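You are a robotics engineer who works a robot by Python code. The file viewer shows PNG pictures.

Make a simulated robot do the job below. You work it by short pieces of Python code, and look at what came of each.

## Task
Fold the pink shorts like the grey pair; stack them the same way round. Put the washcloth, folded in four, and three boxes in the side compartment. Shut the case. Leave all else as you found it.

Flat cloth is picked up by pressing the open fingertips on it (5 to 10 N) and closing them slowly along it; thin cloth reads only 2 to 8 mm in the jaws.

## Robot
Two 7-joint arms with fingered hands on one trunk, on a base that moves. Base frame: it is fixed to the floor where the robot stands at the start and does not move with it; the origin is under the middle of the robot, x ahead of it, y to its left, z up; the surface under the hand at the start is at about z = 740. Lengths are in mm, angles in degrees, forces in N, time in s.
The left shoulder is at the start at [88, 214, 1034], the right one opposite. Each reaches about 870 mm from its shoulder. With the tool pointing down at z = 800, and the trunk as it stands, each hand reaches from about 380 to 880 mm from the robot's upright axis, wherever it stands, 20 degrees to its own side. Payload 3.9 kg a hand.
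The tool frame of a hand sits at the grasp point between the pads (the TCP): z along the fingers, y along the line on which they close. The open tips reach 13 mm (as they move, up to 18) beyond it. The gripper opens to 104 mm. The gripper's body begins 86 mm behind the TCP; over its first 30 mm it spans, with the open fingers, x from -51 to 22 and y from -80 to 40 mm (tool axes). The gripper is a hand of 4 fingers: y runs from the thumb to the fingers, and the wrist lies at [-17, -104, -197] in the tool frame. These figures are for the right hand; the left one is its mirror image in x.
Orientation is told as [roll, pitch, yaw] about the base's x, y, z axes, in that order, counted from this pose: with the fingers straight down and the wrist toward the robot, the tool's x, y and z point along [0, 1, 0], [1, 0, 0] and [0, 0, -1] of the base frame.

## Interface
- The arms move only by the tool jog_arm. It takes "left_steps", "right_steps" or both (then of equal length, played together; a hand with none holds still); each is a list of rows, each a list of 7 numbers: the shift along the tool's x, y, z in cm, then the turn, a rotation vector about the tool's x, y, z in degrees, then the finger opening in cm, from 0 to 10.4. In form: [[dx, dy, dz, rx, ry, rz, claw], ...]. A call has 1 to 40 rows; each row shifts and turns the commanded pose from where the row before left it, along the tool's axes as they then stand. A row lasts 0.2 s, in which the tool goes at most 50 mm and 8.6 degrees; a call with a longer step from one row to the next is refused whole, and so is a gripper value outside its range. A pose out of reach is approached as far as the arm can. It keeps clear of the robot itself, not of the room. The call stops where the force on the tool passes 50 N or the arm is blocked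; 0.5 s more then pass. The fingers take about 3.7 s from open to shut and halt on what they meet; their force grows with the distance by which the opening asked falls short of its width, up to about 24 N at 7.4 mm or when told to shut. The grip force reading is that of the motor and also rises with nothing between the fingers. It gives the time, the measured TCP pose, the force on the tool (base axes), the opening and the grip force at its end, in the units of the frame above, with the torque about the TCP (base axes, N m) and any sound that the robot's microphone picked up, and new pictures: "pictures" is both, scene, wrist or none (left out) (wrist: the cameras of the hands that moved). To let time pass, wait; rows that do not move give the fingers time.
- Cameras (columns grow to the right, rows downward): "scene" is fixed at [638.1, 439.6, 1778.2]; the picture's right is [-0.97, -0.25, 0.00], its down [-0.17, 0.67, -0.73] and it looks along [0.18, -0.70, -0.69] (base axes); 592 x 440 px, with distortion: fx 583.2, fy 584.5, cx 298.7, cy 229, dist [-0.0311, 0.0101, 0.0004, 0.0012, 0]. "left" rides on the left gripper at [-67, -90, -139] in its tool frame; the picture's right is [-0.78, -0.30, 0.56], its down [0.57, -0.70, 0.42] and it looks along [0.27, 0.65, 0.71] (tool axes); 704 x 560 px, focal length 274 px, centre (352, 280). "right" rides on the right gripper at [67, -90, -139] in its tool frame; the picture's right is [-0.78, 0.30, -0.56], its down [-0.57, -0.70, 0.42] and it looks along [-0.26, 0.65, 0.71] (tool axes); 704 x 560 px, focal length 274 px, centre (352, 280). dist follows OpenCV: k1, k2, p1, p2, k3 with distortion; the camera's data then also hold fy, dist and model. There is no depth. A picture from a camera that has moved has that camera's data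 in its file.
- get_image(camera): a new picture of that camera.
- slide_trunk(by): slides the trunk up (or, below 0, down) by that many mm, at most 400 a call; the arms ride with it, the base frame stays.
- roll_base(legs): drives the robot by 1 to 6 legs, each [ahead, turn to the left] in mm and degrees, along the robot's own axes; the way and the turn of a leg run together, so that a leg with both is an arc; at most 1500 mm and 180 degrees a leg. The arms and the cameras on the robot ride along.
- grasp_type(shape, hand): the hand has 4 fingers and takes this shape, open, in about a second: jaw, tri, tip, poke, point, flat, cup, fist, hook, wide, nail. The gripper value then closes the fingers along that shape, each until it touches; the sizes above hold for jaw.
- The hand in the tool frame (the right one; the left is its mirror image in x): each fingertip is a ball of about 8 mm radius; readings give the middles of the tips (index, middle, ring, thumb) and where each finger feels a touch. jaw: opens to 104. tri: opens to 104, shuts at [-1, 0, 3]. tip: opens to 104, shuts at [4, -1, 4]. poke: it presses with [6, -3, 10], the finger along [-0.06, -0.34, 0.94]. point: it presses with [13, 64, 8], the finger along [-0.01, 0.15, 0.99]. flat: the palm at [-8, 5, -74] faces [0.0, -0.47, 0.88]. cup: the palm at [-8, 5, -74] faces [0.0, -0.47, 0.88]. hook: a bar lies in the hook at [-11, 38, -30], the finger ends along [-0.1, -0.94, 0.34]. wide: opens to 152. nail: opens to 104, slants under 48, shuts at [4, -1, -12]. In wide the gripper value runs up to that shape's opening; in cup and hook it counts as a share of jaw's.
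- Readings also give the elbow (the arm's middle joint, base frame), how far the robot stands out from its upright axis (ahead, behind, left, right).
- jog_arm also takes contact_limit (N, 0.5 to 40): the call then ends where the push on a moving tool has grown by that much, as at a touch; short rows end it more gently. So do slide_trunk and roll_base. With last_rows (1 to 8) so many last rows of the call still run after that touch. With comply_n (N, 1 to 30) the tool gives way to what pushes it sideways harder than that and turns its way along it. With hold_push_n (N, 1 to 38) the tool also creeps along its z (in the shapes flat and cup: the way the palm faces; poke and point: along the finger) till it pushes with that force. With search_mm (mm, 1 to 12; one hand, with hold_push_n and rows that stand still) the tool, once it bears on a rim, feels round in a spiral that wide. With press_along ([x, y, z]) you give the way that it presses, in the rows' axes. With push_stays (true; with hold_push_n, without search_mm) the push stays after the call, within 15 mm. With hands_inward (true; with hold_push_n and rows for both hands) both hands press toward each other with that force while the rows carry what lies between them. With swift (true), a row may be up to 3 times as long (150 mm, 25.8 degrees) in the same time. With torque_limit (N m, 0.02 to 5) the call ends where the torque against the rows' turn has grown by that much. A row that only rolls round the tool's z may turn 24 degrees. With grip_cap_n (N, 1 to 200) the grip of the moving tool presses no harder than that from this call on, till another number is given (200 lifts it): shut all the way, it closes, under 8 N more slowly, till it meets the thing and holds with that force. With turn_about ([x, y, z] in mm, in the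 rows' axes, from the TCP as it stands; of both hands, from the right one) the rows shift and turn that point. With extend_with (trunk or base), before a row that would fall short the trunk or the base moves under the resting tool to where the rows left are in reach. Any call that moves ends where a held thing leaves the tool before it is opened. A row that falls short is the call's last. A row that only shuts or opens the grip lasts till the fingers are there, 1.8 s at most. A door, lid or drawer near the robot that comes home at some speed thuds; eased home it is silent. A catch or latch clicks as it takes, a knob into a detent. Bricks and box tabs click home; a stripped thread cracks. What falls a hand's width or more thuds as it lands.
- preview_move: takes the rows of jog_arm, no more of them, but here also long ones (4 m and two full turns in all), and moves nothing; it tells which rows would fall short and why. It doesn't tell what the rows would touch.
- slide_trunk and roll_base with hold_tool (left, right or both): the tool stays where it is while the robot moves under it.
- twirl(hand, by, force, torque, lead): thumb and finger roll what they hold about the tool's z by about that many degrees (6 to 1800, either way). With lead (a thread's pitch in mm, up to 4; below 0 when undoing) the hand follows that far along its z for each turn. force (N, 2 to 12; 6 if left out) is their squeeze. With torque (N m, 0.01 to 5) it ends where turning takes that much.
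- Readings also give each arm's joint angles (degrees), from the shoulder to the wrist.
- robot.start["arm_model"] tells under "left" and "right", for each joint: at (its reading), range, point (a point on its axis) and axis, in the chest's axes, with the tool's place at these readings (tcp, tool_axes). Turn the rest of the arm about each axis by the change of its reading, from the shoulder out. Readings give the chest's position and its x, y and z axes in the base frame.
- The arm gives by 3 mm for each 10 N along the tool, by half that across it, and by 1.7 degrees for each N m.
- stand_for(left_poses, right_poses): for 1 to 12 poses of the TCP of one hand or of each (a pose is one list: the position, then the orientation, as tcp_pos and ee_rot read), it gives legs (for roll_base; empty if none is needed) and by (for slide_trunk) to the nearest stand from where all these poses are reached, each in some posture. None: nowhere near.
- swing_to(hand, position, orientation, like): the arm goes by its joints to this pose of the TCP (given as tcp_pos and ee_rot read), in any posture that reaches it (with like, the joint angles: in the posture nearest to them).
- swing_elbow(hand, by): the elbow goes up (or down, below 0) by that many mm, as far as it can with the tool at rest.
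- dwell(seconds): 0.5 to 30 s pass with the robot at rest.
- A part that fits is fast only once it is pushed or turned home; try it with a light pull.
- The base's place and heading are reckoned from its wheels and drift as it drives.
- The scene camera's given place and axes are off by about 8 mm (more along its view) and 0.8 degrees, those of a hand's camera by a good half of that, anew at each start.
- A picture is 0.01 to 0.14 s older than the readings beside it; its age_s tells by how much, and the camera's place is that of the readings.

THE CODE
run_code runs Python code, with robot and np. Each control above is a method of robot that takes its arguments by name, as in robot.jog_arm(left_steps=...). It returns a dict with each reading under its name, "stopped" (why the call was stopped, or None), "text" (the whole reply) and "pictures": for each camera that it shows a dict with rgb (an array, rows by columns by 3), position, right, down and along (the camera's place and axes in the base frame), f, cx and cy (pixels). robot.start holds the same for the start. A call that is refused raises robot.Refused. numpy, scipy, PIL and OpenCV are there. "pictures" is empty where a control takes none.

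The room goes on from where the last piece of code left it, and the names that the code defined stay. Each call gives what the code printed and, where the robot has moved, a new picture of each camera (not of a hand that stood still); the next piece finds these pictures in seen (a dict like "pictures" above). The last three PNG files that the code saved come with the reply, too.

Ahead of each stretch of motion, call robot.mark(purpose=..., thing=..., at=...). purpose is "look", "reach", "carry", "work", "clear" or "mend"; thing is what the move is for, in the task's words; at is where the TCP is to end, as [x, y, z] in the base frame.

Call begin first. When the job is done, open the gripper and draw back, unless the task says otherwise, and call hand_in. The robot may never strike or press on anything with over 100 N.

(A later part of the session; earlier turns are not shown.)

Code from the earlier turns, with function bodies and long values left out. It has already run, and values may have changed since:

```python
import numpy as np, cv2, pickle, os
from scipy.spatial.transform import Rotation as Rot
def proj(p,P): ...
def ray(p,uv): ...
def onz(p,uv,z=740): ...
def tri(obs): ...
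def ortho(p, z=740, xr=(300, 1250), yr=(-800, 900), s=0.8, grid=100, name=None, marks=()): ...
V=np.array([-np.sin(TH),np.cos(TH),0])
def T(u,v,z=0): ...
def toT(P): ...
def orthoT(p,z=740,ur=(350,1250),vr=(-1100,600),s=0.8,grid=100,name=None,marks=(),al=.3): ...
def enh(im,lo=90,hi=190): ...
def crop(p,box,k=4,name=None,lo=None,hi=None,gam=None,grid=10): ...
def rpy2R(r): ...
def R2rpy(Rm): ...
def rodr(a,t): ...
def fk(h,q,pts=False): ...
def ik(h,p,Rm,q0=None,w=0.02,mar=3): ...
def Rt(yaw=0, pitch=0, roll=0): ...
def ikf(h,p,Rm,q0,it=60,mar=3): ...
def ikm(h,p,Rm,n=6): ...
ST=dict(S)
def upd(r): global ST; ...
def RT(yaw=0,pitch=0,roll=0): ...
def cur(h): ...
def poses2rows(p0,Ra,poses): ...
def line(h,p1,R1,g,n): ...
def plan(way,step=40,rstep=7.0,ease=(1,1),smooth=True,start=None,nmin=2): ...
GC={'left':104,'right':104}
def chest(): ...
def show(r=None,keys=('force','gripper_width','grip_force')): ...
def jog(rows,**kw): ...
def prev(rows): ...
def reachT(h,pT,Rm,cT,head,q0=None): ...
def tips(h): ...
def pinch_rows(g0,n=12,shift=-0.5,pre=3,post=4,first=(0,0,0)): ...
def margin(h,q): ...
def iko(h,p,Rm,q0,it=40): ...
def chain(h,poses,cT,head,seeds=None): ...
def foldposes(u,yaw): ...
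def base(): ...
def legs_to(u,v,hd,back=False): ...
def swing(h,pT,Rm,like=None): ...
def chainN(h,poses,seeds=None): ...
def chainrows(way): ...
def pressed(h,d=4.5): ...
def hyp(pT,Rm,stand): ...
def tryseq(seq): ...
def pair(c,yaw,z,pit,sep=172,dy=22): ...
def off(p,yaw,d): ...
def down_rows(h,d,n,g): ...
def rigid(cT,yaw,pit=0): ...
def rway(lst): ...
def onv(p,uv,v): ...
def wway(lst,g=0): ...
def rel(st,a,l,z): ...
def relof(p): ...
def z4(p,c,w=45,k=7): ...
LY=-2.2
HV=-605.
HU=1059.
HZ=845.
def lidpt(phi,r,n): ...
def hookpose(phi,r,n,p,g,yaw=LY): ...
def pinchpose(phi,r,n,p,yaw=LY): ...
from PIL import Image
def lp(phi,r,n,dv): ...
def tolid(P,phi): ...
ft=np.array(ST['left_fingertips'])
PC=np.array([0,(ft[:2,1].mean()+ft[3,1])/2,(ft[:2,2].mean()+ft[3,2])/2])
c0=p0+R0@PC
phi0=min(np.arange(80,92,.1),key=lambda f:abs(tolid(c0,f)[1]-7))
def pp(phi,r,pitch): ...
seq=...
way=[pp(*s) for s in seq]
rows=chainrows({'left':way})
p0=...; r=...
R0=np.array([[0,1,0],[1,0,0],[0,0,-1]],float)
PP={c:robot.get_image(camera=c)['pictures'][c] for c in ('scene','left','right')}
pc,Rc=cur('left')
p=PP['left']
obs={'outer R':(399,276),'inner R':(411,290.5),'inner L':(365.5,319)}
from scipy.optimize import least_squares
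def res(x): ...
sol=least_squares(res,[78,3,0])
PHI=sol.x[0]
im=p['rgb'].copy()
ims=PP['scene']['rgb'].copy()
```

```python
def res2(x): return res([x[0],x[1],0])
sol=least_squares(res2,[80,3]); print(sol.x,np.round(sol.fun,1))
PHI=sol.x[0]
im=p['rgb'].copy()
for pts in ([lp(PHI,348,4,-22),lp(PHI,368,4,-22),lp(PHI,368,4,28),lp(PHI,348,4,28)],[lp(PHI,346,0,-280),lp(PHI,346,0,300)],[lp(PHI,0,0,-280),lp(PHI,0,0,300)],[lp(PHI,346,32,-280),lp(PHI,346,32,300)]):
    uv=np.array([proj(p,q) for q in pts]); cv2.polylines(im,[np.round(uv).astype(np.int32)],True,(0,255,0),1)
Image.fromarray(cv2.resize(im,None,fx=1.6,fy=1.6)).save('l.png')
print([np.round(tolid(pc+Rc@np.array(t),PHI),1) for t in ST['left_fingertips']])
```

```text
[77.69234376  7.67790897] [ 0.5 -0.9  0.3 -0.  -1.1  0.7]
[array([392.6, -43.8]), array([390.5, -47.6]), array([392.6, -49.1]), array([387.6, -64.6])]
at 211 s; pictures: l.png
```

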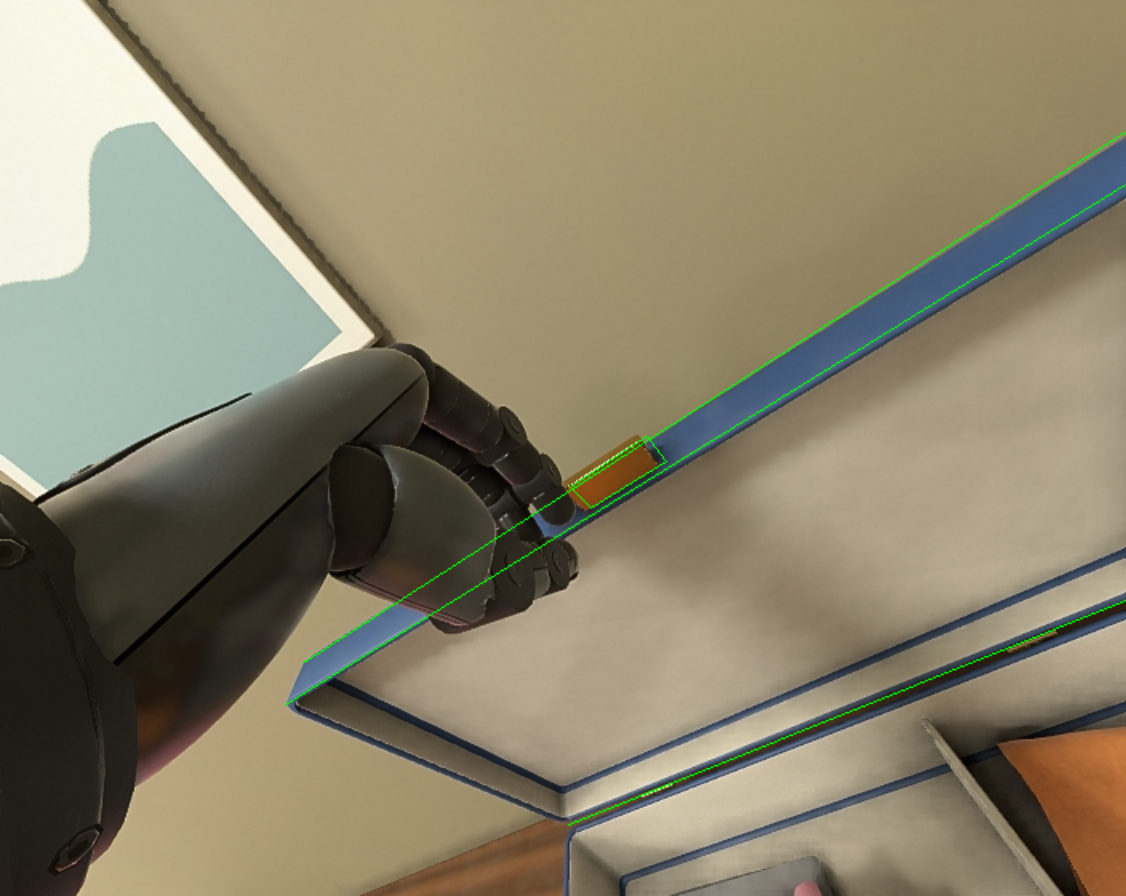

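```python
PHI=78.1
def cpose(phi,r_,n_,pitch,g):
    Rm=RT(LY,pitch); return (lidpt(phi,r_,n_)-Rm@np.array([0,0,2.5]),Rm,g)
seq=[(391,-47,30,11),(391,-33,27.5,16.5),(390,-17,24.5,22),(388,-3,22,27.5),(382,5,20,33),(373,7,18.5,34),(364,7,18,32),(359.5,7,18,27),(359,7,18,21)]
way=[cpose(PHI,*s) for s in seq]
for s,w in zip(seq,way):
    print(s,np.round(toT(w[0])),np.round(tolid(w[0]+w[1]@np.array([0,w[2]/2+7.5,4]),PHI)),np.round(tolid(w[0]+w[1]@np.array([0,-w[2]/2-7.5,2]),PHI)))
way.append((way[-1][0],way[-1][1],0))
rows=chainrows({'left':way}); print(np.round(rows['left_steps'],1))
r=prev(rows)
```

```text
(391, -47, 30, 11) [ 931. -600. 1220.] [394. -34.] [387. -60.]
(391, -33, 27.5, 16.5) [ 945. -601. 1223.] [394. -17.] [387. -48.]
(390, -17, 24.5, 22) [ 961. -601. 1225.] [393.   1.] [386. -35.]
(388, -3, 22, 27.5) [ 975. -602. 1226.] [390.  18.] [385. -24.]
(382, 5, 20, 33) [ 984. -602. 1222.] [384.  29.] [379. -19.]
(373, 7, 18.5, 34) [ 988. -602. 1214.] [374.  32.] [371. -17.]
(364, 7, 18, 32) [ 990. -602. 1205.] [365.  31.] [362. -16.]
(359.5, 7, 18, 27) [ 991. -602. 1201.] [360.  28.] [358. -14.]
(359, 7, 18, 21) [ 991. -602. 1200.] [359.  25.] [358. -11.]
[[-2.3  1.2  0.3  1.6  1.9  1.3  1.1]
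 [ 0.   1.3  0.4  2.5 -0.   0.   1.6]
 [-0.   1.5  0.5  3.   0.  -0.   2.2]
 [ 0.   1.3  0.5  2.5 -0.  -0.   2.8]
 [-0.   0.7  0.7  2.  -0.   0.   3.3]
 [ 0.   0.1  0.9  1.5  0.  -0.   3.4]
 [ 0.  -0.1  0.9  0.5 -0.   0.   3.2]
 [-0.  -0.   0.4  0.   0.   0.   2.7]
 [-0.  -0.   0.   0.   0.   0.   2.1]
 [ 0.   0.   0.   0.   0.   0.   0. ]]
10 rows; every row is in reach
left fingertips at the last pose, as now bent (base frame): [[1117.0, -369.0, 1200.0], [1110.0, -351.0, 1199.0], [1105.0, -333.0, 1201.0], [1094.0, -366.0, 1195.0]]
at 211 s; pictures: scene
```

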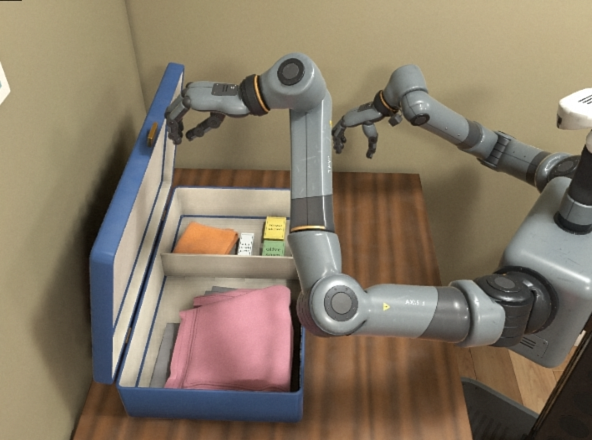

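```python
dvs=[19,12,6,2,0,0,0,0,0,0]
way2=[(w[0]+V*d,w[1],w[2]) for w,d in zip(way,dvs)]
rows=chainrows({'left':way2})
r=prev(rows)
def tabview(phi,name='l.png'):
    pic=robot.get_image(camera='left')['pictures']['left']
    bx=(280,270,440,410);kk=5
    I=crop(pic,bx,kk)
    pts=[lp(phi,348,4,-20),lp(phi,368,4,-20),lp(phi,368,4,30),lp(phi,348,4,30)]
    uv=[np.array(proj(pic,q)).ravel()[:2] for q in pts]
    cv2.polylines(I,[np.array([(u-np.array(bx[:2]))*kk for u in uv]).astype(np.int32)],True,(0,255,0),1)
    Image.fromarray(I).save(name)
def lidnow():
    pc,Rc=cur('left'); ft=np.array(ST['left_fingertips'])
    c=pc+Rc@((ft[:2].mean(0)+ft[3])/2)
    f=min(np.arange(-5,100,.05),key=lambda f:abs(tolid(c,f)[1]-7))
    print('phi',round(f,2),[np.round(tolid(pc+Rc@t,f),1).tolist() for t in ft]); return f
if 'every row' in r['text']:
    robot.mark(purpose='mend',thing='case lid',at=[float(x) for x in way2[-1][0]])
    r=jog(rows,grip_cap_n=12)
    f_=lidnow(); tabview(f_)
```

```text
10 rows; every row is in reach
left fingertips at the last pose, as now bent (base frame): [[1117.0, -370.0, 1200.0], [1110.0, -351.0, 1199.0], [1105.0, -333.0, 1201.0], [1094.0, -366.0, 1195.0]]
t 214.9 stopped: None
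   left_touch : [[-7.2, 5.8, 1.9], None, [26.7, 5.7, 0.3], [-1.3, -2.3, 1.0]]
   left joints allow a turn about the tool's z of : [60.0, -40.0]
left T [ 992.1 -603.5 1199.5] rpyT [  0.  -18.1  -2.3] force=[-1.6, -0.9, -0.1] gripper_width=15.5 grip_force=11.9 q [95, 54, -44, 62, 38, -94, 46] elb [ 673. -381. 1113.]
right T [ 583.7 -924.6  929.6] rpyT [ -0.2  -0.3 -20.3] force=[-0.2, 0.0, 0.0] gripper_width=59.2 grip_force=0.0 q [49, 45, -23, 118, 52, -98, 38] elb [ 208. -955.  908.]
chest [ 195.6 -466.7 1005.9] headT -36.5
phi 78.5 [[360.7, 17.7], [360.1, 18.9], [361.3, 16.6], [359.3, -4.1]]
at 215 s; pictures: scene, left, l.png
```

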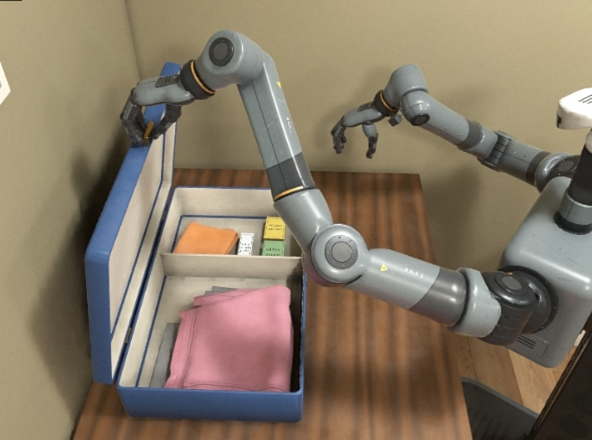

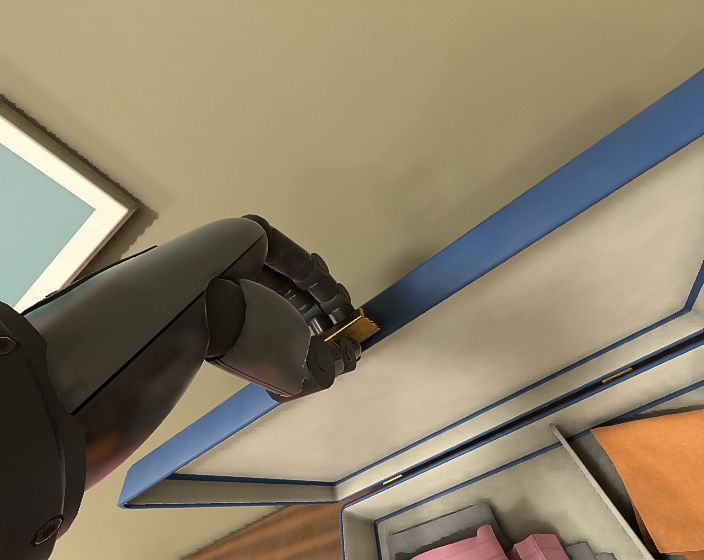

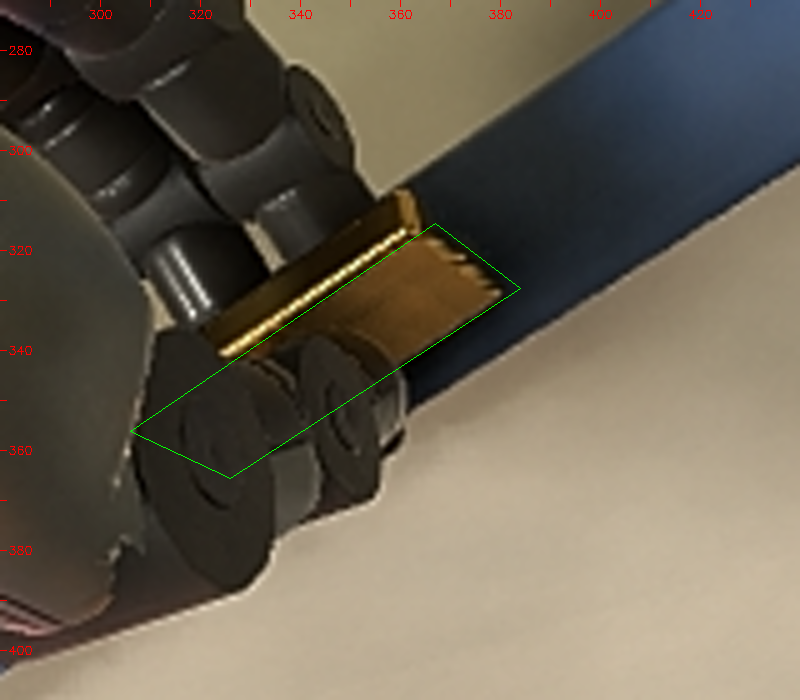

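```python
ft=np.array(ST['left_fingertips']); PC=(ft[:2].mean(0)+ft[3])/2; PC[0]=0; print(PC)
def arcp(phi,r_,pitch):
    Rm=RT(LY,pitch); return (lidpt(phi,r_,7)-Rm@PC,Rm,0)
pitchof=lambda f: float(np.interp(f,[0,15,30,45,60,78.5],[68,62,54,44,33,18]))
fs=[77,74,70,65.5,61,56.5,52,47.5,43.5,41,40]
way=[arcp(f,359.6,pitchof(f)) for f in fs]
rows=chainrows({'left':way}); print(np.round(rows['left_steps'],1))
full=chainrows({'left':way+[arcp(f,359.6,pitchof(f)) for f in (35,30,25,20,15,10,5,0)]}); r=prev(full)
if 'every row' in r['text']:
    robot.mark(purpose='work',thing='case lid',at=[float(x) for x in way[-1][0]])
    r=jog(rows)
    f_=lidnow(); tabview(f_)
```

```text
[0.    1.875 1.125]
[[ 0.1 -0.9 -0.1 -1.1  0.  -0.1  0. ]
 [-0.  -1.9 -0.2 -2.4 -0.   0.   0. ]
 [ 0.  -2.5 -0.2 -3.2  0.  -0.   0. ]
 [ 0.  -2.8 -0.2 -3.6 -0.   0.   0. ]
 [-0.  -2.8 -0.1 -3.6 -0.   0.   0. ]
 [ 0.  -2.8 -0.1 -3.4  0.  -0.   0. ]
 [ 0.  -2.8 -0.  -3.3  0.  -0.   0. ]
 [ 0.  -2.8  0.  -3.3 -0.   0.   0. ]
 [-0.  -2.5  0.1 -2.8  0.  -0.   0. ]
 [ 0.  -1.6  0.1 -1.7 -0.   0.   0. ]
 [ 0.  -0.6  0.  -0.7 -0.   0.   0. ]]
19 rows; every row is in reach
left fingertips at the last pose, as now bent (base frame): [[819.0, -425.0, 862.0], [817.0, -406.0, 863.0], [811.0, -388.0, 862.0], [809.0, -420.0, 843.0]]
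t 217.6 stopped: None
   left_touch : [[-8.4, 4.9, 3.8], [10.5, 4.7, 2.5], [25.9, 5.3, 0.8], [-0.4, -3.5, 1.0]]
   left joints allow a turn about the tool's z of : [280.0, 0.0]
left T [ 782.5 -595.1 1082.1] rpyT [ -0.3 -47.2  -1.9] force=[-3.0, -5.3, 0.2] gripper_width=9.4 grip_force=12.3 q [63, 71, -45, 136, 11, -113, 82] elb [ 676. -261. 1017.]
right T [ 583.3 -924.5  929.4] rpyT [ -0.2  -0.3 -20.3] force=[-0.2, 0.1, 0.1] gripper_width=59.2 grip_force=0.0 q [49, 45, -23, 118, 52, -98, 38] elb [ 208. -955.  908.]
chest [ 195.1 -467.1 1005.9] headT -36.5
phi 39.65 [[361.4, 15.6], [361.0, 17.8], [363.7, 17.4], [362.6, -2.6]]
at 218 s; pictures: scene, left, l.png
```

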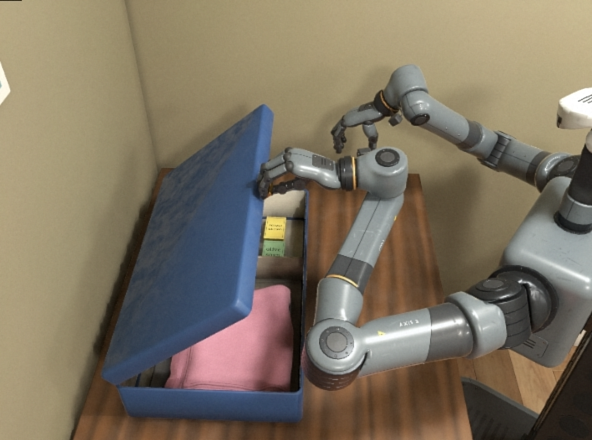

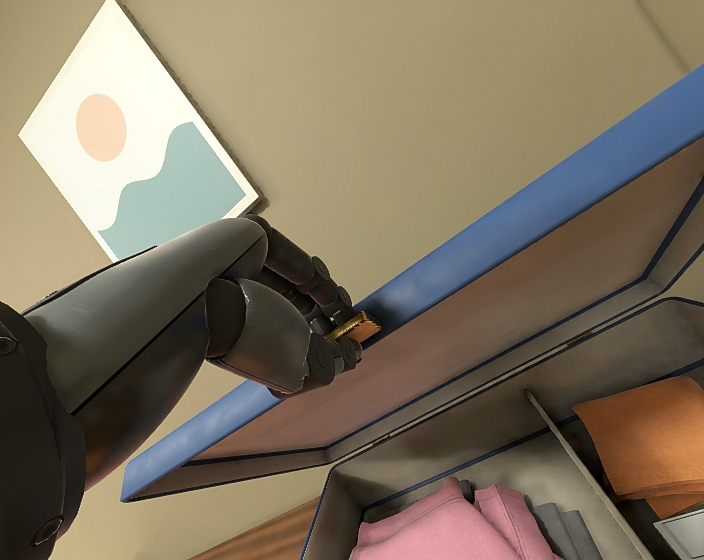

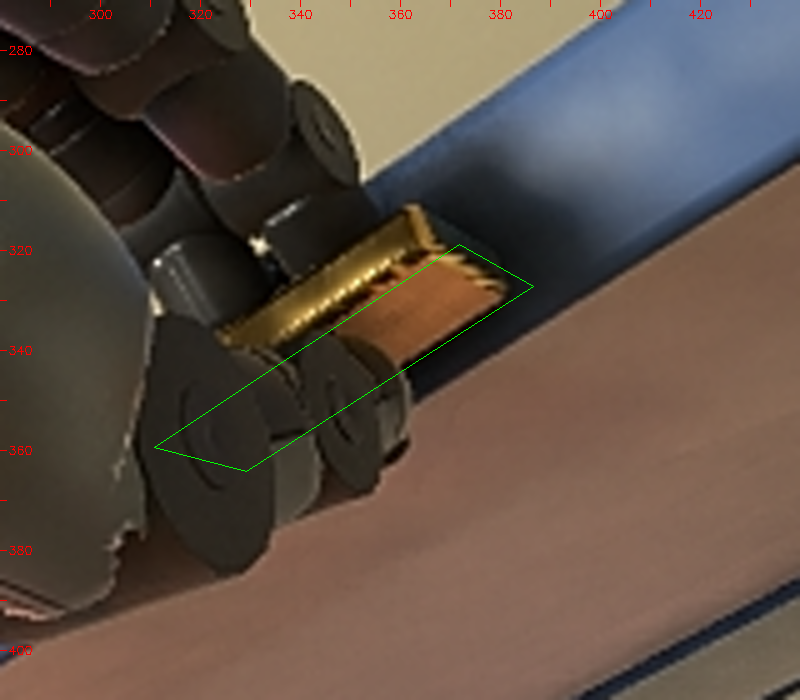

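```python
AM=robot.start['arm_model']['left']
AM=robot.start['arm_model']
cC,RC=chest(); qn=np.array(ST['left_joint angles'])
p_,R_,PPs,AAs=fk('left',qn,True); print(np.round([toT(cC+RC@x) for x in PPs]),toT(cC+RC@p_).round(1),toT(ST['left_elbow']).round())
def follow(way,q,cc=None):
    cc=cC if cc is None else cc
    for w in way:
        q,e=ik('left',RC.T@(w[0]-cc),RC.T@w[1],q,mar=1)
        _,_,Ps,_=fk('left',q,True)
        print(np.round(toT(w[0])),'err',round(e,1),'q',np.round(q).astype(int),'elb',np.round(toT(cc+RC@Ps[3])),'wr',np.round(toT(cc+RC@Ps[5])))
    return q
follow([arcp(f,359.6,pitchof(f)) for f in (35,30,25,20,15,10,5,0)],qn)
print('case left front corner',toT(lp(0,346,0,300)))
print()
follow([arcp(f,359.6,pitchof(f)) for f in (35,30,25,20,15,10,5,0)],qn,cC+T(-100*np.cos(np.radians(36.5)),100*np.sin(np.radians(36.5))))
```

```text
[[ 343. -385. 1006.]
 [ 397. -343. 1017.]
 [ 477. -310. 1015.]
 [ 676. -261. 1018.]
 [ 657. -370. 1040.]
 [ 568. -569. 1139.]
 [ 623. -572. 1134.]] [ 782.4 -594.7 1082.5] [ 676. -261. 1017.]
[ 767. -594. 1056.] err 0.0 q [  67   76  -58  141    8 -114   92] elb [ 671. -248. 1038.] wr [ 549. -569. 1100.]
[ 749. -593. 1030.] err 10.3 q [  58   73  -57  143   -5 -114   90] elb [ 670. -245. 1003.] wr [ 537. -560. 1060.]
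[ 734. -593. 1002.] err 0.0 q [  39   53  -47  139  -32 -114   71] elb [ 649. -282.  884.] wr [ 514. -567. 1023.]
[ 722. -592.  974.] err 0.0 q [  36   53  -54  138  -40 -114   75] elb [ 642. -273.  874.] wr [ 500. -567.  984.]
[ 712. -592.  944.] err 0.0 q [  34   53  -59  137  -47 -114   79] elb [ 634. -264.  865.] wr [ 490. -566.  944.]
[ 705. -591.  913.] err 0.0 q [  32   53  -64  134  -53 -114   83] elb [ 626. -258.  856.] wr [ 483. -566.  905.]
[ 700. -591.  882.] err 0.0 q [  29   52  -68  130  -58 -113   88] elb [ 619. -253.  847.] wr [ 479. -566.  867.]
[ 698. -591.  851.] err 0.0 q [  28   52  -72  125  -62 -113   93] elb [ 612. -250.  839.] wr [ 477. -566.  827.]
case left front corner [ 724.77137365 -291.93894313  845.        ]

[ 767. -594. 1056.] err 0.0 q [  66   64  -56  120    1 -103   84] elb [ 603. -239. 1004.] wr [ 549. -569. 1100.]
[ 749. -593. 1030.] err 0.0 q [  63   63  -60  122   -6 -105   88] elb [ 602. -236.  991.] wr [ 530. -568. 1061.]
[ 734. -593. 1002.] err 0.0 q [  61   63  -64  124  -13 -107   91] elb [ 600. -235.  978.] wr [ 513. -567. 1023.]
[ 722. -592.  974.] err 0.0 q [  58   61  -68  124  -19 -109   94] elb [ 598. -236.  964.] wr [ 500. -567.  984.]
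[ 712. -592.  944.] err 0.0 q [  56   60  -73  123  -26 -110   97] elb [ 595. -238.  950.] wr [ 490. -566.  944.]
[ 705. -591.  913.] err 0.0 q [  54   58  -77  120  -31 -111  100] elb [ 592. -240.  935.] wr [ 483. -566.  905.]
[ 700. -591.  882.] err 0.0 q [  52   56  -81  117  -36 -112  103] elb [ 588. -244.  921.] wr [ 479. -566.  867.]
[ 698. -591.  851.] err 0.0 q [  51   53  -84  112  -40 -113  107] elb [ 583. -248.  906.] wr [ 477. -566.  827.]
at 218 s; pictures: none, as the robot has not moved
```

```python
FS=(38,35,32,28,24,20,15,10,5,0)
for name,pts in (('low',[58,56,51,47.3]),('mid',[68,62,54,47.3]),('high',[76,69,57,47.3])):
    print(name)
    follow([arcp(f,359.6,float(np.interp(f,[0,15,30,40],pts))) for f in FS],qn)
```

```text
low
[ 778. -594. 1071.] err 0.0 q [  61   71  -47  138    8 -114   84] elb [ 675. -259. 1014.] wr [ 563. -569. 1125.]
[ 767. -594. 1056.] err 0.0 q [  68   76  -57  141   11 -114   92] elb [ 671. -248. 1041.] wr [ 550. -569. 1106.]
[ 756. -593. 1041.] err 5.5 q [  70   78  -64  143    9 -114   96] elb [ 669. -245. 1048.] wr [ 544. -568. 1086.]
[ 743. -593. 1019.] err 0.0 q [  39   46  -39  137  -28 -114   63] elb [ 645. -306.  868.] wr [ 525. -568. 1059.]
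[ 732. -592.  997.] err 0.0 q [  37   47  -43  138  -33 -114   66] elb [ 638. -296.  859.] wr [ 513. -567. 1032.]
[ 722. -592.  974.] err 0.0 q [  34   48  -48  139  -38 -114   69] elb [ 631. -286.  851.] wr [ 502. -567. 1003.]
[ 712. -592.  944.] err 0.0 q [  31   48  -53  138  -44 -113   73] elb [ 622. -274.  843.] wr [ 491. -566.  967.]
[ 704. -591.  913.] err 0.0 q [  28   49  -57  136  -49 -112   78] elb [ 613. -264.  834.] wr [ 484. -566.  934.]
[ 700. -591.  882.] err 0.0 q [  25   49  -61  134  -52 -111   82] elb [ 604. -255.  827.] wr [ 479. -566.  900.]
[ 698. -591.  851.] err 0.0 q [  23   49  -64  130  -55 -110   87] elb [ 596. -247.  822.] wr [ 476. -566.  867.]
mid
[ 778. -594. 1071.] err 0.0 q [  61   72  -47  138    8 -113   84] elb [ 675. -258. 1014.] wr [ 562. -569. 1123.]
[ 767. -594. 1056.] err 0.0 q [  67   76  -58  141    8 -114   92] elb [ 671. -248. 1038.] wr [ 549. -569. 1100.]
[ 756. -593. 1041.] err 5.6 q [  69   78  -65  143    4 -114   95] elb [ 669. -244. 1043.] wr [ 542. -567. 1077.]
[ 743. -593. 1019.] err 0.0 q [  41   53  -44  138  -28 -114   69] elb [ 654. -288.  891.] wr [ 523. -568. 1046.]
[ 732. -592.  997.] err 0.0 q [  39   53  -49  139  -34 -114   72] elb [ 648. -280.  882.] wr [ 511. -567. 1015.]
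[ 722. -592.  974.] err 0.0 q [  36   53  -54  138  -40 -114   75] elb [ 642. -273.  874.] wr [ 500. -567.  984.]
[ 712. -592.  944.] err 0.0 q [  34   53  -59  137  -47 -114   79] elb [ 634. -264.  865.] wr [ 490. -566.  944.]
[ 705. -591.  913.] err 0.0 q [  32   53  -64  134  -53 -114   83] elb [ 626. -258.  856.] wr [ 483. -566.  905.]
[ 700. -591.  882.] err 0.0 q [  29   52  -68  130  -58 -113   88] elb [ 619. -253.  847.] wr [ 479. -566.  867.]
[ 698. -591.  851.] err 0.0 q [  28   52  -72  125  -62 -113   93] elb [ 611. -250.  839.] wr [ 477. -566.  827.]
high
[ 778. -594. 1071.] err 0.0 q [  61   72  -48  138    7 -113   84] elb [ 674. -257. 1014.] wr [ 562. -569. 1120.]
[ 767. -594. 1056.] err 0.0 q [  66   76  -59  141    5 -114   91] elb [ 671. -248. 1035.] wr [ 548. -569. 1094.]
[ 756. -593. 1041.] err 5.5 q [  68   78  -66  143    0 -114   95] elb [ 669. -244. 1040.] wr [ 540. -565. 1068.]
[ 743. -593. 1019.] err 0.0 q [  43   58  -49  139  -28 -114   75] elb [ 660. -275.  912.] wr [ 522. -567. 1032.]
[ 732. -592.  997.] err 0.0 q [  41   57  -54  139  -36 -114   77] elb [ 654. -269.  902.] wr [ 510. -567.  997.]
[ 722. -592.  973.] err 0.0 q [  39   57  -60  137  -44 -114   80] elb [ 649. -264.  892.] wr [ 500. -567.  962.]
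[ 712. -592.  943.] err 0.0 q [  36   57  -65  134  -53 -114   84] elb [ 641. -259.  880.] wr [ 492. -566.  916.]
[ 705. -591.  913.] err 0.0 q [  34   55  -69  130  -59 -114   87] elb [ 632. -256.  867.] wr [ 486. -566.  877.]
[ 700. -591.  882.] err 0.0 q [  31   54  -72  126  -64 -114   91] elb [ 624. -254.  854.] wr [ 483. -566.  837.]
[ 698. -591.  850.] err 0.0 q [  29   52  -75  120  -68 -114   95] elb [ 615. -253.  842.] wr [ 483. -566.  797.]
at 218 s; pictures: none, as the robot has not moved
```

```python
fs=[38.8,36.5,33.5,30.5,27.5,24.5,21,17.5,14,10.5,7.5,5.2,3.8,3.2]
way=[arcp(f,float(np.interp(f,[0,30,40],[359.6,359.6,360.3])),float(np.interp(f,[0,15,30,40],[70,63.5,54.5,47.3]))) for f in fs]
rows=chainrows({'left':way}); print(np.round(rows['left_steps'],1))
r=prev(rows)
if 'every row' in r['text']:
    robot.mark(purpose='work',thing='case lid',at=[float(x) for x in way[-1][0]])
    r=jog(rows)
    f_=lidnow(); tabview(f_)
```

```text
[[ 0.1 -0.6  0.3 -1.   0.1  0.2  0. ]
 [-0.  -1.4  0.1 -1.7  0.  -0.   0. ]
 [ 0.  -1.9  0.2 -2.2 -0.   0.   0. ]
 [ 0.  -1.9  0.2 -2.2  0.  -0.   0. ]
 [-0.  -1.9  0.2 -1.9 -0.   0.   0. ]
 [ 0.  -1.9  0.2 -1.8  0.  -0.   0. ]
 [-0.  -2.2  0.3 -2.1 -0.  -0.   0. ]
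 [ 0.  -2.2  0.4 -2.1 -0.  -0.   0. ]
 [ 0.  -2.2  0.4 -1.9 -0.   0.   0. ]
 [ 0.  -2.1  0.5 -1.5  0.  -0.   0. ]
 [-0.  -1.8  0.5 -1.3  0.  -0.   0. ]
 [-0.  -1.4  0.4 -1.   0.  -0.   0. ]
 [ 0.  -0.8  0.3 -0.6 -0.   0.   0. ]
 [-0.  -0.4  0.1 -0.3  0.   0.   0. ]]
14 rows; every row is in reach
left fingertips at the last pose, as now bent (base frame): [[824.0, -423.0, 878.0], [821.0, -404.0, 880.0], [814.0, -386.0, 880.0], [815.0, -417.0, 861.0]]
t 221.6 stopped: stopped in row 4 (left hand): the arm was blocked (forearm on something outside); the commanded pose is now the measured one
   left_touch : [[-7.5, 3.9, 3.0], [11.1, 5.4, 3.1], None, [-1.7, -4.0, 2.9]]
   left joints allow a turn about the tool's z of : [280.0, -80.0]
   the left forearm leant on something, up to 73 N : 
   hardest press of base, trunk or arm so far : 69 N
   stops so far : 1
   stopped in row 4 (left hand) : the arm was blocked (forearm on something outside); the commanded pose is now the measured one
left T [ 775.5 -592.2 1072.7] rpyT [ -1.4 -50.4  -1.1] force=[-6.6, -10.5, -0.7] gripper_width=8.5 grip_force=12.0 q [38, 15, -18, 128, -44, -99, 33] elb [ 582. -423.  805.]
right T [ 583.1 -924.3  929.8] rpyT [ -0.2  -0.3 -20.3] force=[0.0, -0.2, 0.3] gripper_width=59.2 grip_force=0.1 q [49, 45, -23, 118, 52, -98, 38] elb [ 208. -955.  908.]
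chest [ 195.1 -466.8 1005.8] headT -36.5
phi 37.65 [[361.2, 16.6], [359.6, 17.4], [362.1, 15.6], [362.4, -3.2]]
at 222 s; hardest press of base, trunk or arm so far: 69 N; pictures: scene, left, l.png
```

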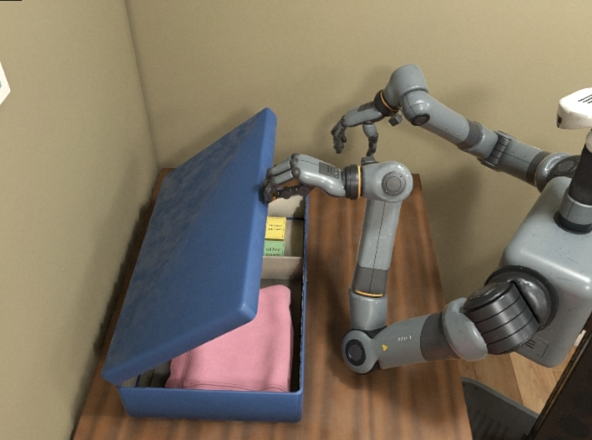

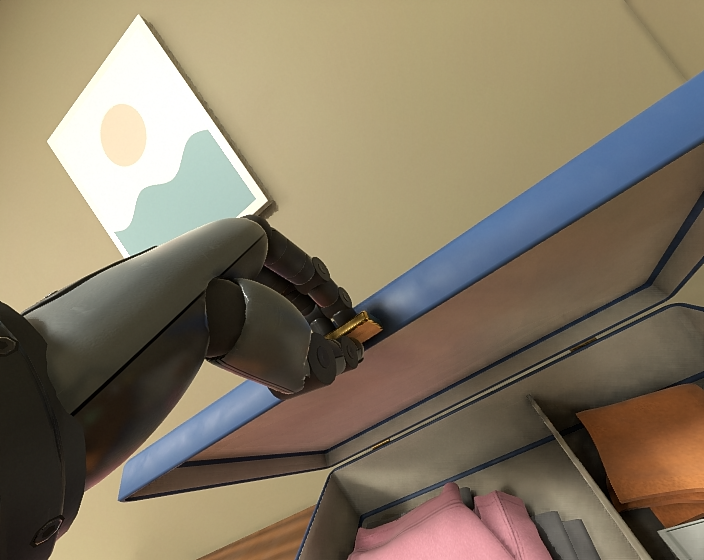

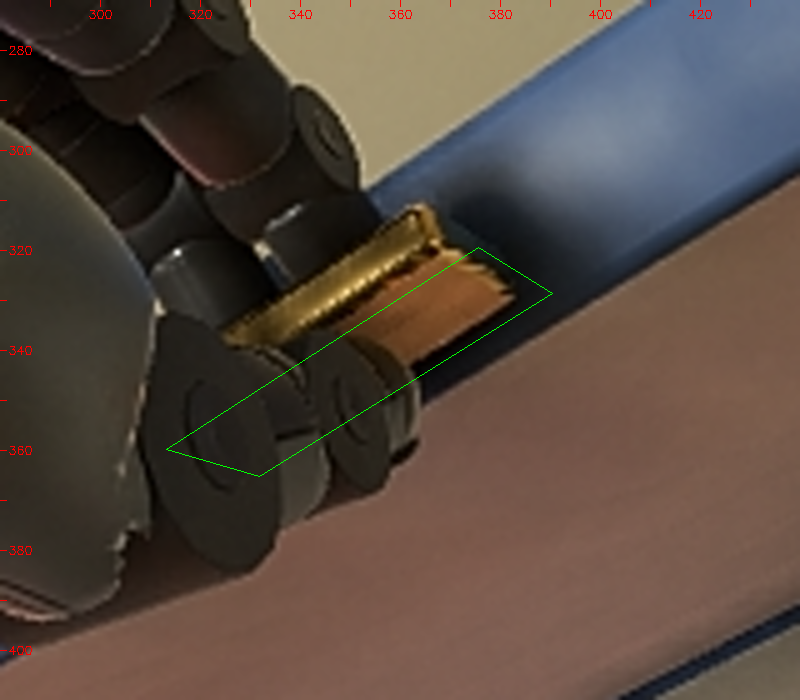

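```python
print({k:v for k,v in ST.items() if 'left' not in k and 'right' not in k and k not in ('text','pictures')})
pv=robot.preview_move(left_steps=[[0,-1,0,0,0,0,0]]); print(pv.keys())
cC,RC=chest(); qn=np.array(ST['left_joint angles'])
RNG=np.array(AM['left']['range'])
def swivel(w,cc,q,n=26,dq=6):
    """walk the null space both ways; returns list of (elbow T, margin, q)"""
    pt,Rt_=RC.T@(w[0]-cc),RC.T@w[1]
    def solve(q):
        for _ in range(30):
            p_,R_,Ps,As=fk('left',q,True)
            J=np.vstack([np.cross(As,p_-Ps).T,As.T*300])*np.pi/180
            e=np.r_[pt-p_,Rot.from_matrix(Rt_@R_.T).as_rotvec()*300]
            if np.linalg.norm(e)<.05: break
            d=np.linalg.pinv(J)@e; q=q+d*min(1,15/np.abs(d).max())
        return q,J,Ps
    q,J,Ps=solve(q.copy()); out=[]
    for sg in (1,-1):
        qq=q.copy(); JJ=J; last=None; part=[]
        for i in range(n):
            nv=np.linalg.svd(JJ)[2][-1]
            nv=nv*(np.sign(nv[1])*sg if last is None else np.sign(nv@last)); last=nv
            qq,JJ,Ps=solve(qq+nv*dq)
            part.append((toT(cc+RC@Ps[3]),np.minimum(qq-RNG[:,0],RNG[:,1]-qq).min(),qq.copy()))
        out=part[::-1]+out if sg==-1 else part
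    return out
hd=np.radians(-36.5)
for back,h in ((0,0),(0,130),(80,130),(120,130),(120,180),(160,130)):
    cc=cC+T(-back*np.cos(hd),-back*np.sin(hd),h); print('back',back,'h',h)
    for f in (37.6,30,20,10,0):
        w=arcp(f,359.6,float(np.interp(f,[0,15,30,37.6],[68,62,54,50.4])))
        o=swivel(w,cc,qn); ok=[x for x in o if x[1]>1]
        if not ok: print('  ',f,'none'); continue
        b=max(ok,key=lambda x:x[1]); E=np.array([x[0] for x in ok])
        print('  ',f,'best margin',round(b[1]),'elb',np.round(b[0]),'q',np.round(b[2]).astype(int),'z range',np.round([E[:,2].min(),E[:,2].max()]),'umax',round(E[:,0].max()))
```

```text
{'stopped': 'stopped in row 4 (left hand): the arm was blocked (forearm on something outside); the commanded pose is now the measured one', 't': 221.6, 'robot x, y, heading': [295.3, -406.4, -23.5], 'stands out': [660.0, 240.0, 330.0, 460.0], 'chest position': [295.1, -411.0, 1005.8], 'chest axes': [[0.9171, -0.3987, 0.0001], [0.3987, 0.9171, 0.0005], [-0.0003, -0.0004, 1.0]], 'arm_model': {'left': {'at': [116.27, 44.18, -59.54, 55.63, -100.66, 98.5, -144.22], 'range': [[-66.0, 170.0], [-23.0, 147.0], [-147.0, 147.0], [2.0, 144.0], [-164.0, 164.0], [-115.0, 115.0], [-172.0, 172.0]], 'point': [[69.8, 153.6, 0.1], [88.2, 214.4, 28.4], [157.5, 241.9, 72.7], [323.0, 278.7, 187.3], [401.1, 238.7, 258.6], [500.9, 54.5, 375.2], [533.8, 54.6, 331.0]], 'axis': [[0.0001, -0.9554, -0.2954], [-0.4428, -0.2649, 0.8566], [-0.7989, -0.3171, -0.511], [0.588, -0.2333, -0.7745], [-0.5553, 0.5797, -0.5962], [0.4692, 0.8104, 0.3509], [-0.597, -0.0018, 0.8023]], 'slides': [False, False, False, False, False, False, False], 'tcp': [604.2, 38.1, 178.0], 'tool_axes': [[0.0001, 1.0, 0.0023], [1.0, -0.0001, -0.006], [-0.006, 0.0023, -1.0]]}, 'right': {'at': [103.22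, 98.88, -52.32, 105.05, 102.89, -98.33, 35.12], 'range': [[-66.0, 170.0], [-23.0, 147.0], [-147.0, 147.0], [2.0, 144.0], [-164.0, 164.0], [-115.0, 115.0], [-172.0, 172.0]], 'point': [[69.8, -153.4, 0.1], [89.8, -215.5, 24.2], [102.0, -296.6, 52.3], [149.0, -475.9, 139.0], [219.4, -438.1, 218.9], [378.7, -356.6, 378.5], [411.5, -356.6, 334.3]], 'axis': [[-0.0001, -0.9553, 0.2956], [0.2288, -0.2878, -0.93], [0.1406, -0.9355, 0.3241], [-0.7699, 0.1025, 0.6299], [0.5647, 0.5693, 0.5975], [0.4616, -0.818, 0.3432], [0.5951, -0.0013, -0.8036]], 'slides': [False, False, False, False, False, False, False], 'tcp': [481.6, -340.0, 181.1], 'tool_axes': [[0.0009, 1.0, -0.0009], [1.0, -0.0009, -0.0083], [-0.0083, -0.0009, -1.0]]}}, 'hardest press of base, trunk or arm so far': '69 N', 'stops so far': 1}
dict_keys(['stopped', 'text', 'every row is in reach', 'left fingertips at the last pose, as now bent (base frame)', 'pictures'])
back 0 h 0
   37.6 best margin 18 elb [ 508. -482.  786.] q [ 36  -4 -12 126 -56 -86  21] z range [ 786. 1112.] umax 676
   30 best margin 14 elb [ 455. -449.  748.] q [ 21  -7 -20 130 -65 -78  26] z range [748. 894.] umax 656
   20 best margin 12 elb [ 367. -390.  722.] q [ -1  -9 -29 132 -80 -61  41] z range [719. 872.] umax 641
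   10 best margin 15 elb [ 315. -330.  723.] q [-16  -5 -31 129 -96 -52  64] z range [717. 852.] umax 624
   0 best margin 22 elb [ 336. -271.  725.] q [ -19    7  -31  122 -103  -58   85] z range [724. 833.] umax 607
back 0 h 130
   37.6 best margin 17 elb [ 413. -399.  855.] q [  7  -5 -20 127 -65 -68  38] z range [ 854. 1200.] umax 669
   30 best margin 17 elb [ 361. -360.  848.] q [ -6  -5 -25 127 -76 -59  50] z range [ 846. 1051.] umax 655
   20 best margin 21 elb [ 333. -299.  851.] q [-16   2 -29 123 -91 -56  73] z range [850. 989.] umax 624
   10 best margin 30 elb [ 342. -258.  857.] q [ -19   10  -31  114 -101  -61   93] z range [857. 957.] umax 601
   0 best margin 41 elb [ 390. -236.  860.] q [ -14   19  -38  102 -102  -74  106] z range [858. 936.] umax 586
back 80 h 130
   37.6 best margin 32 elb [ 450. -342.  881.] q [ 22  10 -19 112 -53 -75  50] z range [ 874. 1215.] umax 615
   30 best margin 31 elb [ 408. -318.  860.] q [ 12   8 -22 113 -64 -69  57] z range [ 856. 1197.] umax 619
   20 best margin 34 elb [ 381. -274.  852.] q [  3  11 -28 110 -77 -66  74] z range [ 846. 1082.] umax 613
   10 best margin 41 elb [ 399. -237.  860.] q [  2  20 -36 103 -83 -73  91] z range [ 846. 1017.] umax 591
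   0 best margin 40 elb [ 380. -239.  855.] q [  0  17 -36  91 -95 -73 105] z range [846. 979.] umax 570
back 120 h 130
   37.6 best margin 36 elb [ 449. -325.  899.] q [ 28  13 -19 104 -50 -74  54] z range [ 887. 1223.] umax 587
   30 best margin 38 elb [ 452. -278.  894.] q [ 23  21 -29 106 -53 -77  67] z range [ 866. 1205.] umax 589
   20 best margin 40 elb [ 400. -261.  867.] q [ 13  17 -30 103 -70 -70  77] z range [ 851. 1171.] umax 591
   10 best margin 41 elb [ 386. -240.  863.] q [  8  18 -34  96 -81 -71  92] z range [ 847. 1056.] umax 576
   0 best margin 41 elb [ 381. -239.  861.] q [  8  18 -37  84 -90 -74 106] z range [ 846. 1012.] umax 558
back 120 h 180
   37.6 best margin 40 elb [ 458. -285.  949.] q [ 25  21 -26 103 -49 -75  66] z range [ 923. 1255.] umax 589
   30 best margin 40 elb [ 438. -262.  935.] q [ 19  22 -31 103 -57 -75  74] z range [ 908. 1233.] umax 591
   20 best margin 40 elb [ 418. -239.  926.] q [ 13  23 -37  98 -69 -75  88] z range [ 899. 1196.] umax 590
   10 best margin 41 elb [ 380. -239.  911.] q [  7  18 -35  88 -85 -71 100] z range [ 896. 1093.] umax 571
   0 best margin 39 elb [ 378. -249.  910.] q [  8  16 -38  74 -93 -75 115] z range [ 897. 1039.] umax 543
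back 160 h 130
   37.6 best margin 39 elb [ 455. -299.  928.] q [ 35  20 -23  96 -44 -76  62] z range [ 904. 1231.] umax 558
   30 best margin 40 elb [ 435. -276.  907.] q [ 28  20 -28  98 -52 -75  69] z range [ 880. 1212.] umax 559
   20 best margin 41 elb [ 413. -249.  890.] q [ 21  22 -34  96 -64 -74  81] z range [ 860. 1179.] umax 559
   10 best margin 41 elb [ 399. -235.  882.] q [ 18  22 -38  88 -74 -74  95] z range [ 852. 1137.] umax 553
   0 best margin 39 elb [ 369. -244.  867.] q [ 14  16 -36  76 -89 -72 108] z range [ 851. 1064.] umax 537
at 222 s; hardest press of base, trunk or arm so far: 69 N; pictures: scene
```

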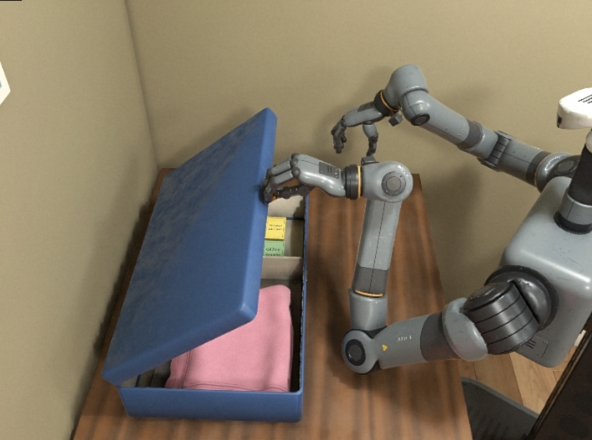

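```python
pc,Rc=cur('left'); q=qn.copy()
for h in range(0,161,20):
    cc=cC+np.array([0,0,h]); q,e=ik('left',RC.T@(pc-cc),RC.T@Rc,q,mar=1)
    _,_,Ps,_=fk('left',q,True)
    o=swivel((pc,Rc),cc,q); ok=[x for x in o if x[1]>1]; b=max(ok,key=lambda x:x[1])
    print(h,round(e,1),np.round(q).astype(int),'elb',np.round(toT(cc+RC@Ps[3])),'| best-margin elbow',np.round(b[0]),round(b[1]),'lowest',round(min(x[0][2] for x in ok)))
```

```text
0 0.0 [ 38  15 -18 128 -44 -99  33] elb [ 582. -423.  806.] | best-margin elbow [ 509. -484.  788.] 18 lowest 788
20 0.0 [ 34  16 -20 129 -45 -97  35] elb [ 572. -409.  812.] | best-margin elbow [ 497. -470.  793.] 17 lowest 793
40 0.0 [ 31  16 -21 130 -46 -95  38] elb [ 561. -394.  820.] | best-margin elbow [ 485. -455.  801.] 16 lowest 801
60 0.0 [ 27  17 -22 130 -47 -93  40] elb [ 551. -379.  829.] | best-margin elbow [ 473. -440.  810.] 16 lowest 810
80 0.0 [ 23  17 -24 130 -49 -91  43] elb [ 540. -364.  840.] | best-margin elbow [ 445. -436.  821.] 16 lowest 821
100 0.0 [ 19  18 -25 130 -50 -89  47] elb [ 529. -349.  853.] | best-margin elbow [ 433. -421.  833.] 16 lowest 833
120 0.0 [ 16  19 -26 130 -51 -87  50] elb [ 519. -334.  867.] | best-margin elbow [ 421. -405.  847.] 16 lowest 847
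140 0.0 [ 13  20 -27 129 -53 -85  53] elb [ 509. -320.  883.] | best-margin elbow [ 411. -390.  863.] 17 lowest 862
160 0.0 [ 10  21 -28 128 -54 -83  57] elb [ 500. -307.  900.] | best-margin elbow [ 401. -376.  880.] 18 lowest 879
at 222 s; hardest press of base, trunk or arm so far: 69 N; pictures: none, as the robot has not moved
```

```python
robot.mark(purpose='mend',thing='case lid',at=[float(x) for x in cur('left')[0]])
r=upd(robot.slide_trunk(by=150,hold_tool='left',contact_limit=18)); show(r)
f_=lidnow(); tabview(f_)
```

```text
t 231.5 stopped: None
   left_touch : [[-8.2, 5.2, 4.3], [10.6, 4.1, 4.1], [25.7, 4.4, 1.3], [-1.1, -3.3, 1.8]]
   hardest press of base, trunk or arm so far : 69 N
   stops so far : 1
left T [ 775.6 -593.1 1073.4] rpyT [ -1.5 -50.5  -0.9] force=[-5.2, -6.8, -0.3] gripper_width=8.2 grip_force=11.6 q [12, 20, -27, 129, -54, -84, 55] elb [ 506. -316.  889.]
right T [ 582.2 -925.8 1079.2] rpyT [ -0.2  -0.3 -20.4] force=[0.0, -0.1, -0.1] gripper_width=59.2 grip_force=0.1 q [50, 45, -23, 118, 52, -98, 38] elb [ 208. -956. 1057.]
chest [ 195.  -467.7 1154.2] headT -36.6
phi 37.9 [[360.1, 15.8], [360.3, 17.4], [362.4, 16.4], [362.8, -2.4]]
at 232 s; hardest press of base, trunk or arm so far: 69 N; pictures: scene, right, l.png
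```

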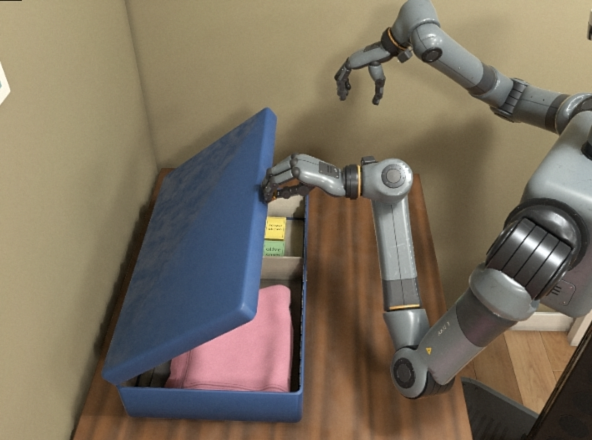

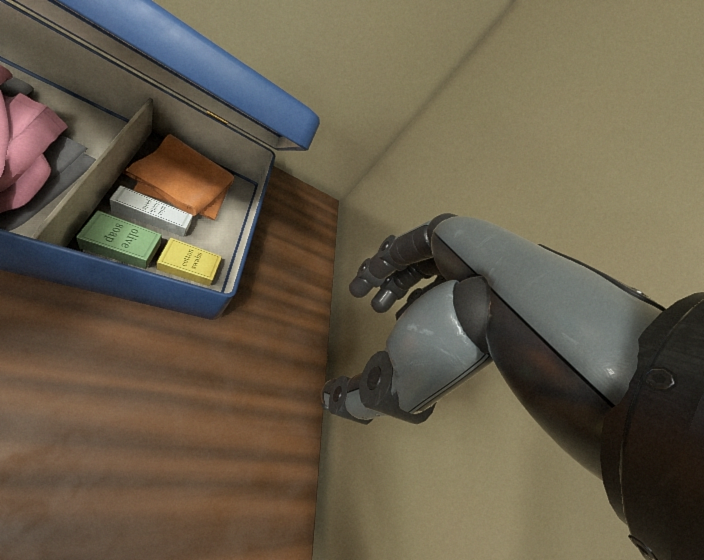

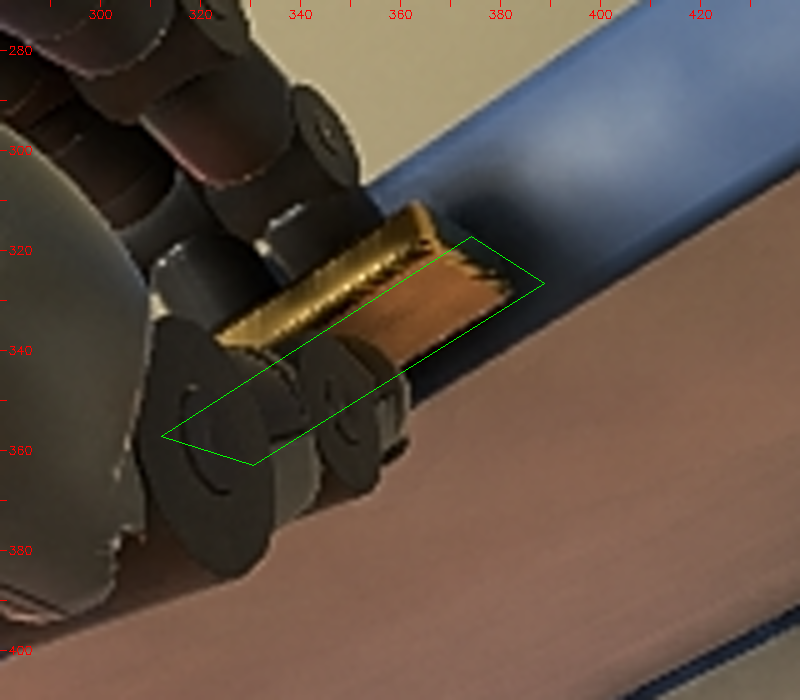

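```python
cC,RC=chest(); qn=np.array(ST['left_joint angles'])
fs=[36.7,34.3,31,27.5,24,20.5,17,13.5,10.3,7.5,5.2,3.8,3.2]
way=[arcp(f,float(np.interp(f,[0,30,38],[359.6,359.8,360.5])),float(np.interp(f,[0,15,30,38],[68,62.5,55,50.5]))) for f in fs]
follow(way[::2],qn)
rows=chainrows({'left':way})
r=prev(rows)
if 'every row' in r['text']:
    robot.mark(purpose='work',thing='case lid',at=[float(x) for x in way[-1][0]])
    r=jog(rows)
    f_=lidnow(); tabview(f_)
```

```text
[ 772. -594. 1065.] err 0.0 q [ 10  21 -28 128 -55 -83  56] elb [ 502. -309.  889.] wr [ 555. -569. 1107.]
[ 752. -593. 1035.] err 0.0 q [  5  24 -33 128 -63 -81  64] elb [ 484. -279.  886.] wr [ 533. -568. 1065.]
[ 731. -592.  997.] err 0.0 q [ -1  27 -38 124 -71 -81  75] elb [ 469. -250.  888.] wr [ 510. -567. 1012.]
[ 715. -592.  956.] err 0.0 q [ -4  29 -42 119 -79 -82  86] elb [ 460. -232.  892.] wr [ 494. -566.  958.]
[ 705. -591.  915.] err 0.0 q [ -5  30 -45 112 -85 -83  95] elb [ 456. -225.  893.] wr [ 483. -566.  906.]
[ 700. -591.  883.] err 0.0 q [ -5  30 -47 106 -88 -85 101] elb [ 454. -225.  893.] wr [ 479. -566.  867.]
[ 699. -591.  871.] err 0.0 q [ -5  30 -48 104 -89 -86 103] elb [ 453. -227.  892.] wr [ 478. -566.  852.]
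13 rows; every row is in reach
left fingertips at the last pose, as now bent (base frame): [[824.0, -423.0, 878.0], [821.0, -404.0, 880.0], [814.0, -386.0, 879.0], [813.0, -418.0, 862.0]]
t 234.5 stopped: None
   left_touch : [[-6.4, 3.7, 4.1], [11.3, 12.6, 9.0], [26.5, 2.7, 2.2], [-0.6, -5.7, -1.5]]
   left joints allow a turn about the tool's z of : [320.0, -90.0]
   hardest press of base, trunk or arm so far : 69 N
   stops so far : 1
left T [ 695.4 -590.7  872.1] rpyT [ -0.1 -67.1  -2.2] force=[-11.9, -7.4, -0.7] gripper_width=8.7 grip_force=12.2 q [-6, 28, -47, 104, -91, -84, 104] elb [ 444. -226.  891.]
right T [ 582.2 -924.9 1080.3] rpyT [ -0.2  -0.3 -20.4] force=[-0.2, 0.0, 0.0] gripper_width=59.2 grip_force=0.1 q [49, 45, -23, 118, 52, -98, 38] elb [ 208. -956. 1058.]
chest [ 194.5 -467.1 1156. ] headT -36.6
phi 2.9 [[358.5, 16.6], [358.6, 17.1], [362.8, 16.6], [366.8, -2.7]]
at 234 s; hardest press of base, trunk or arm so far: 69 N; pictures: scene, left, l.png
```

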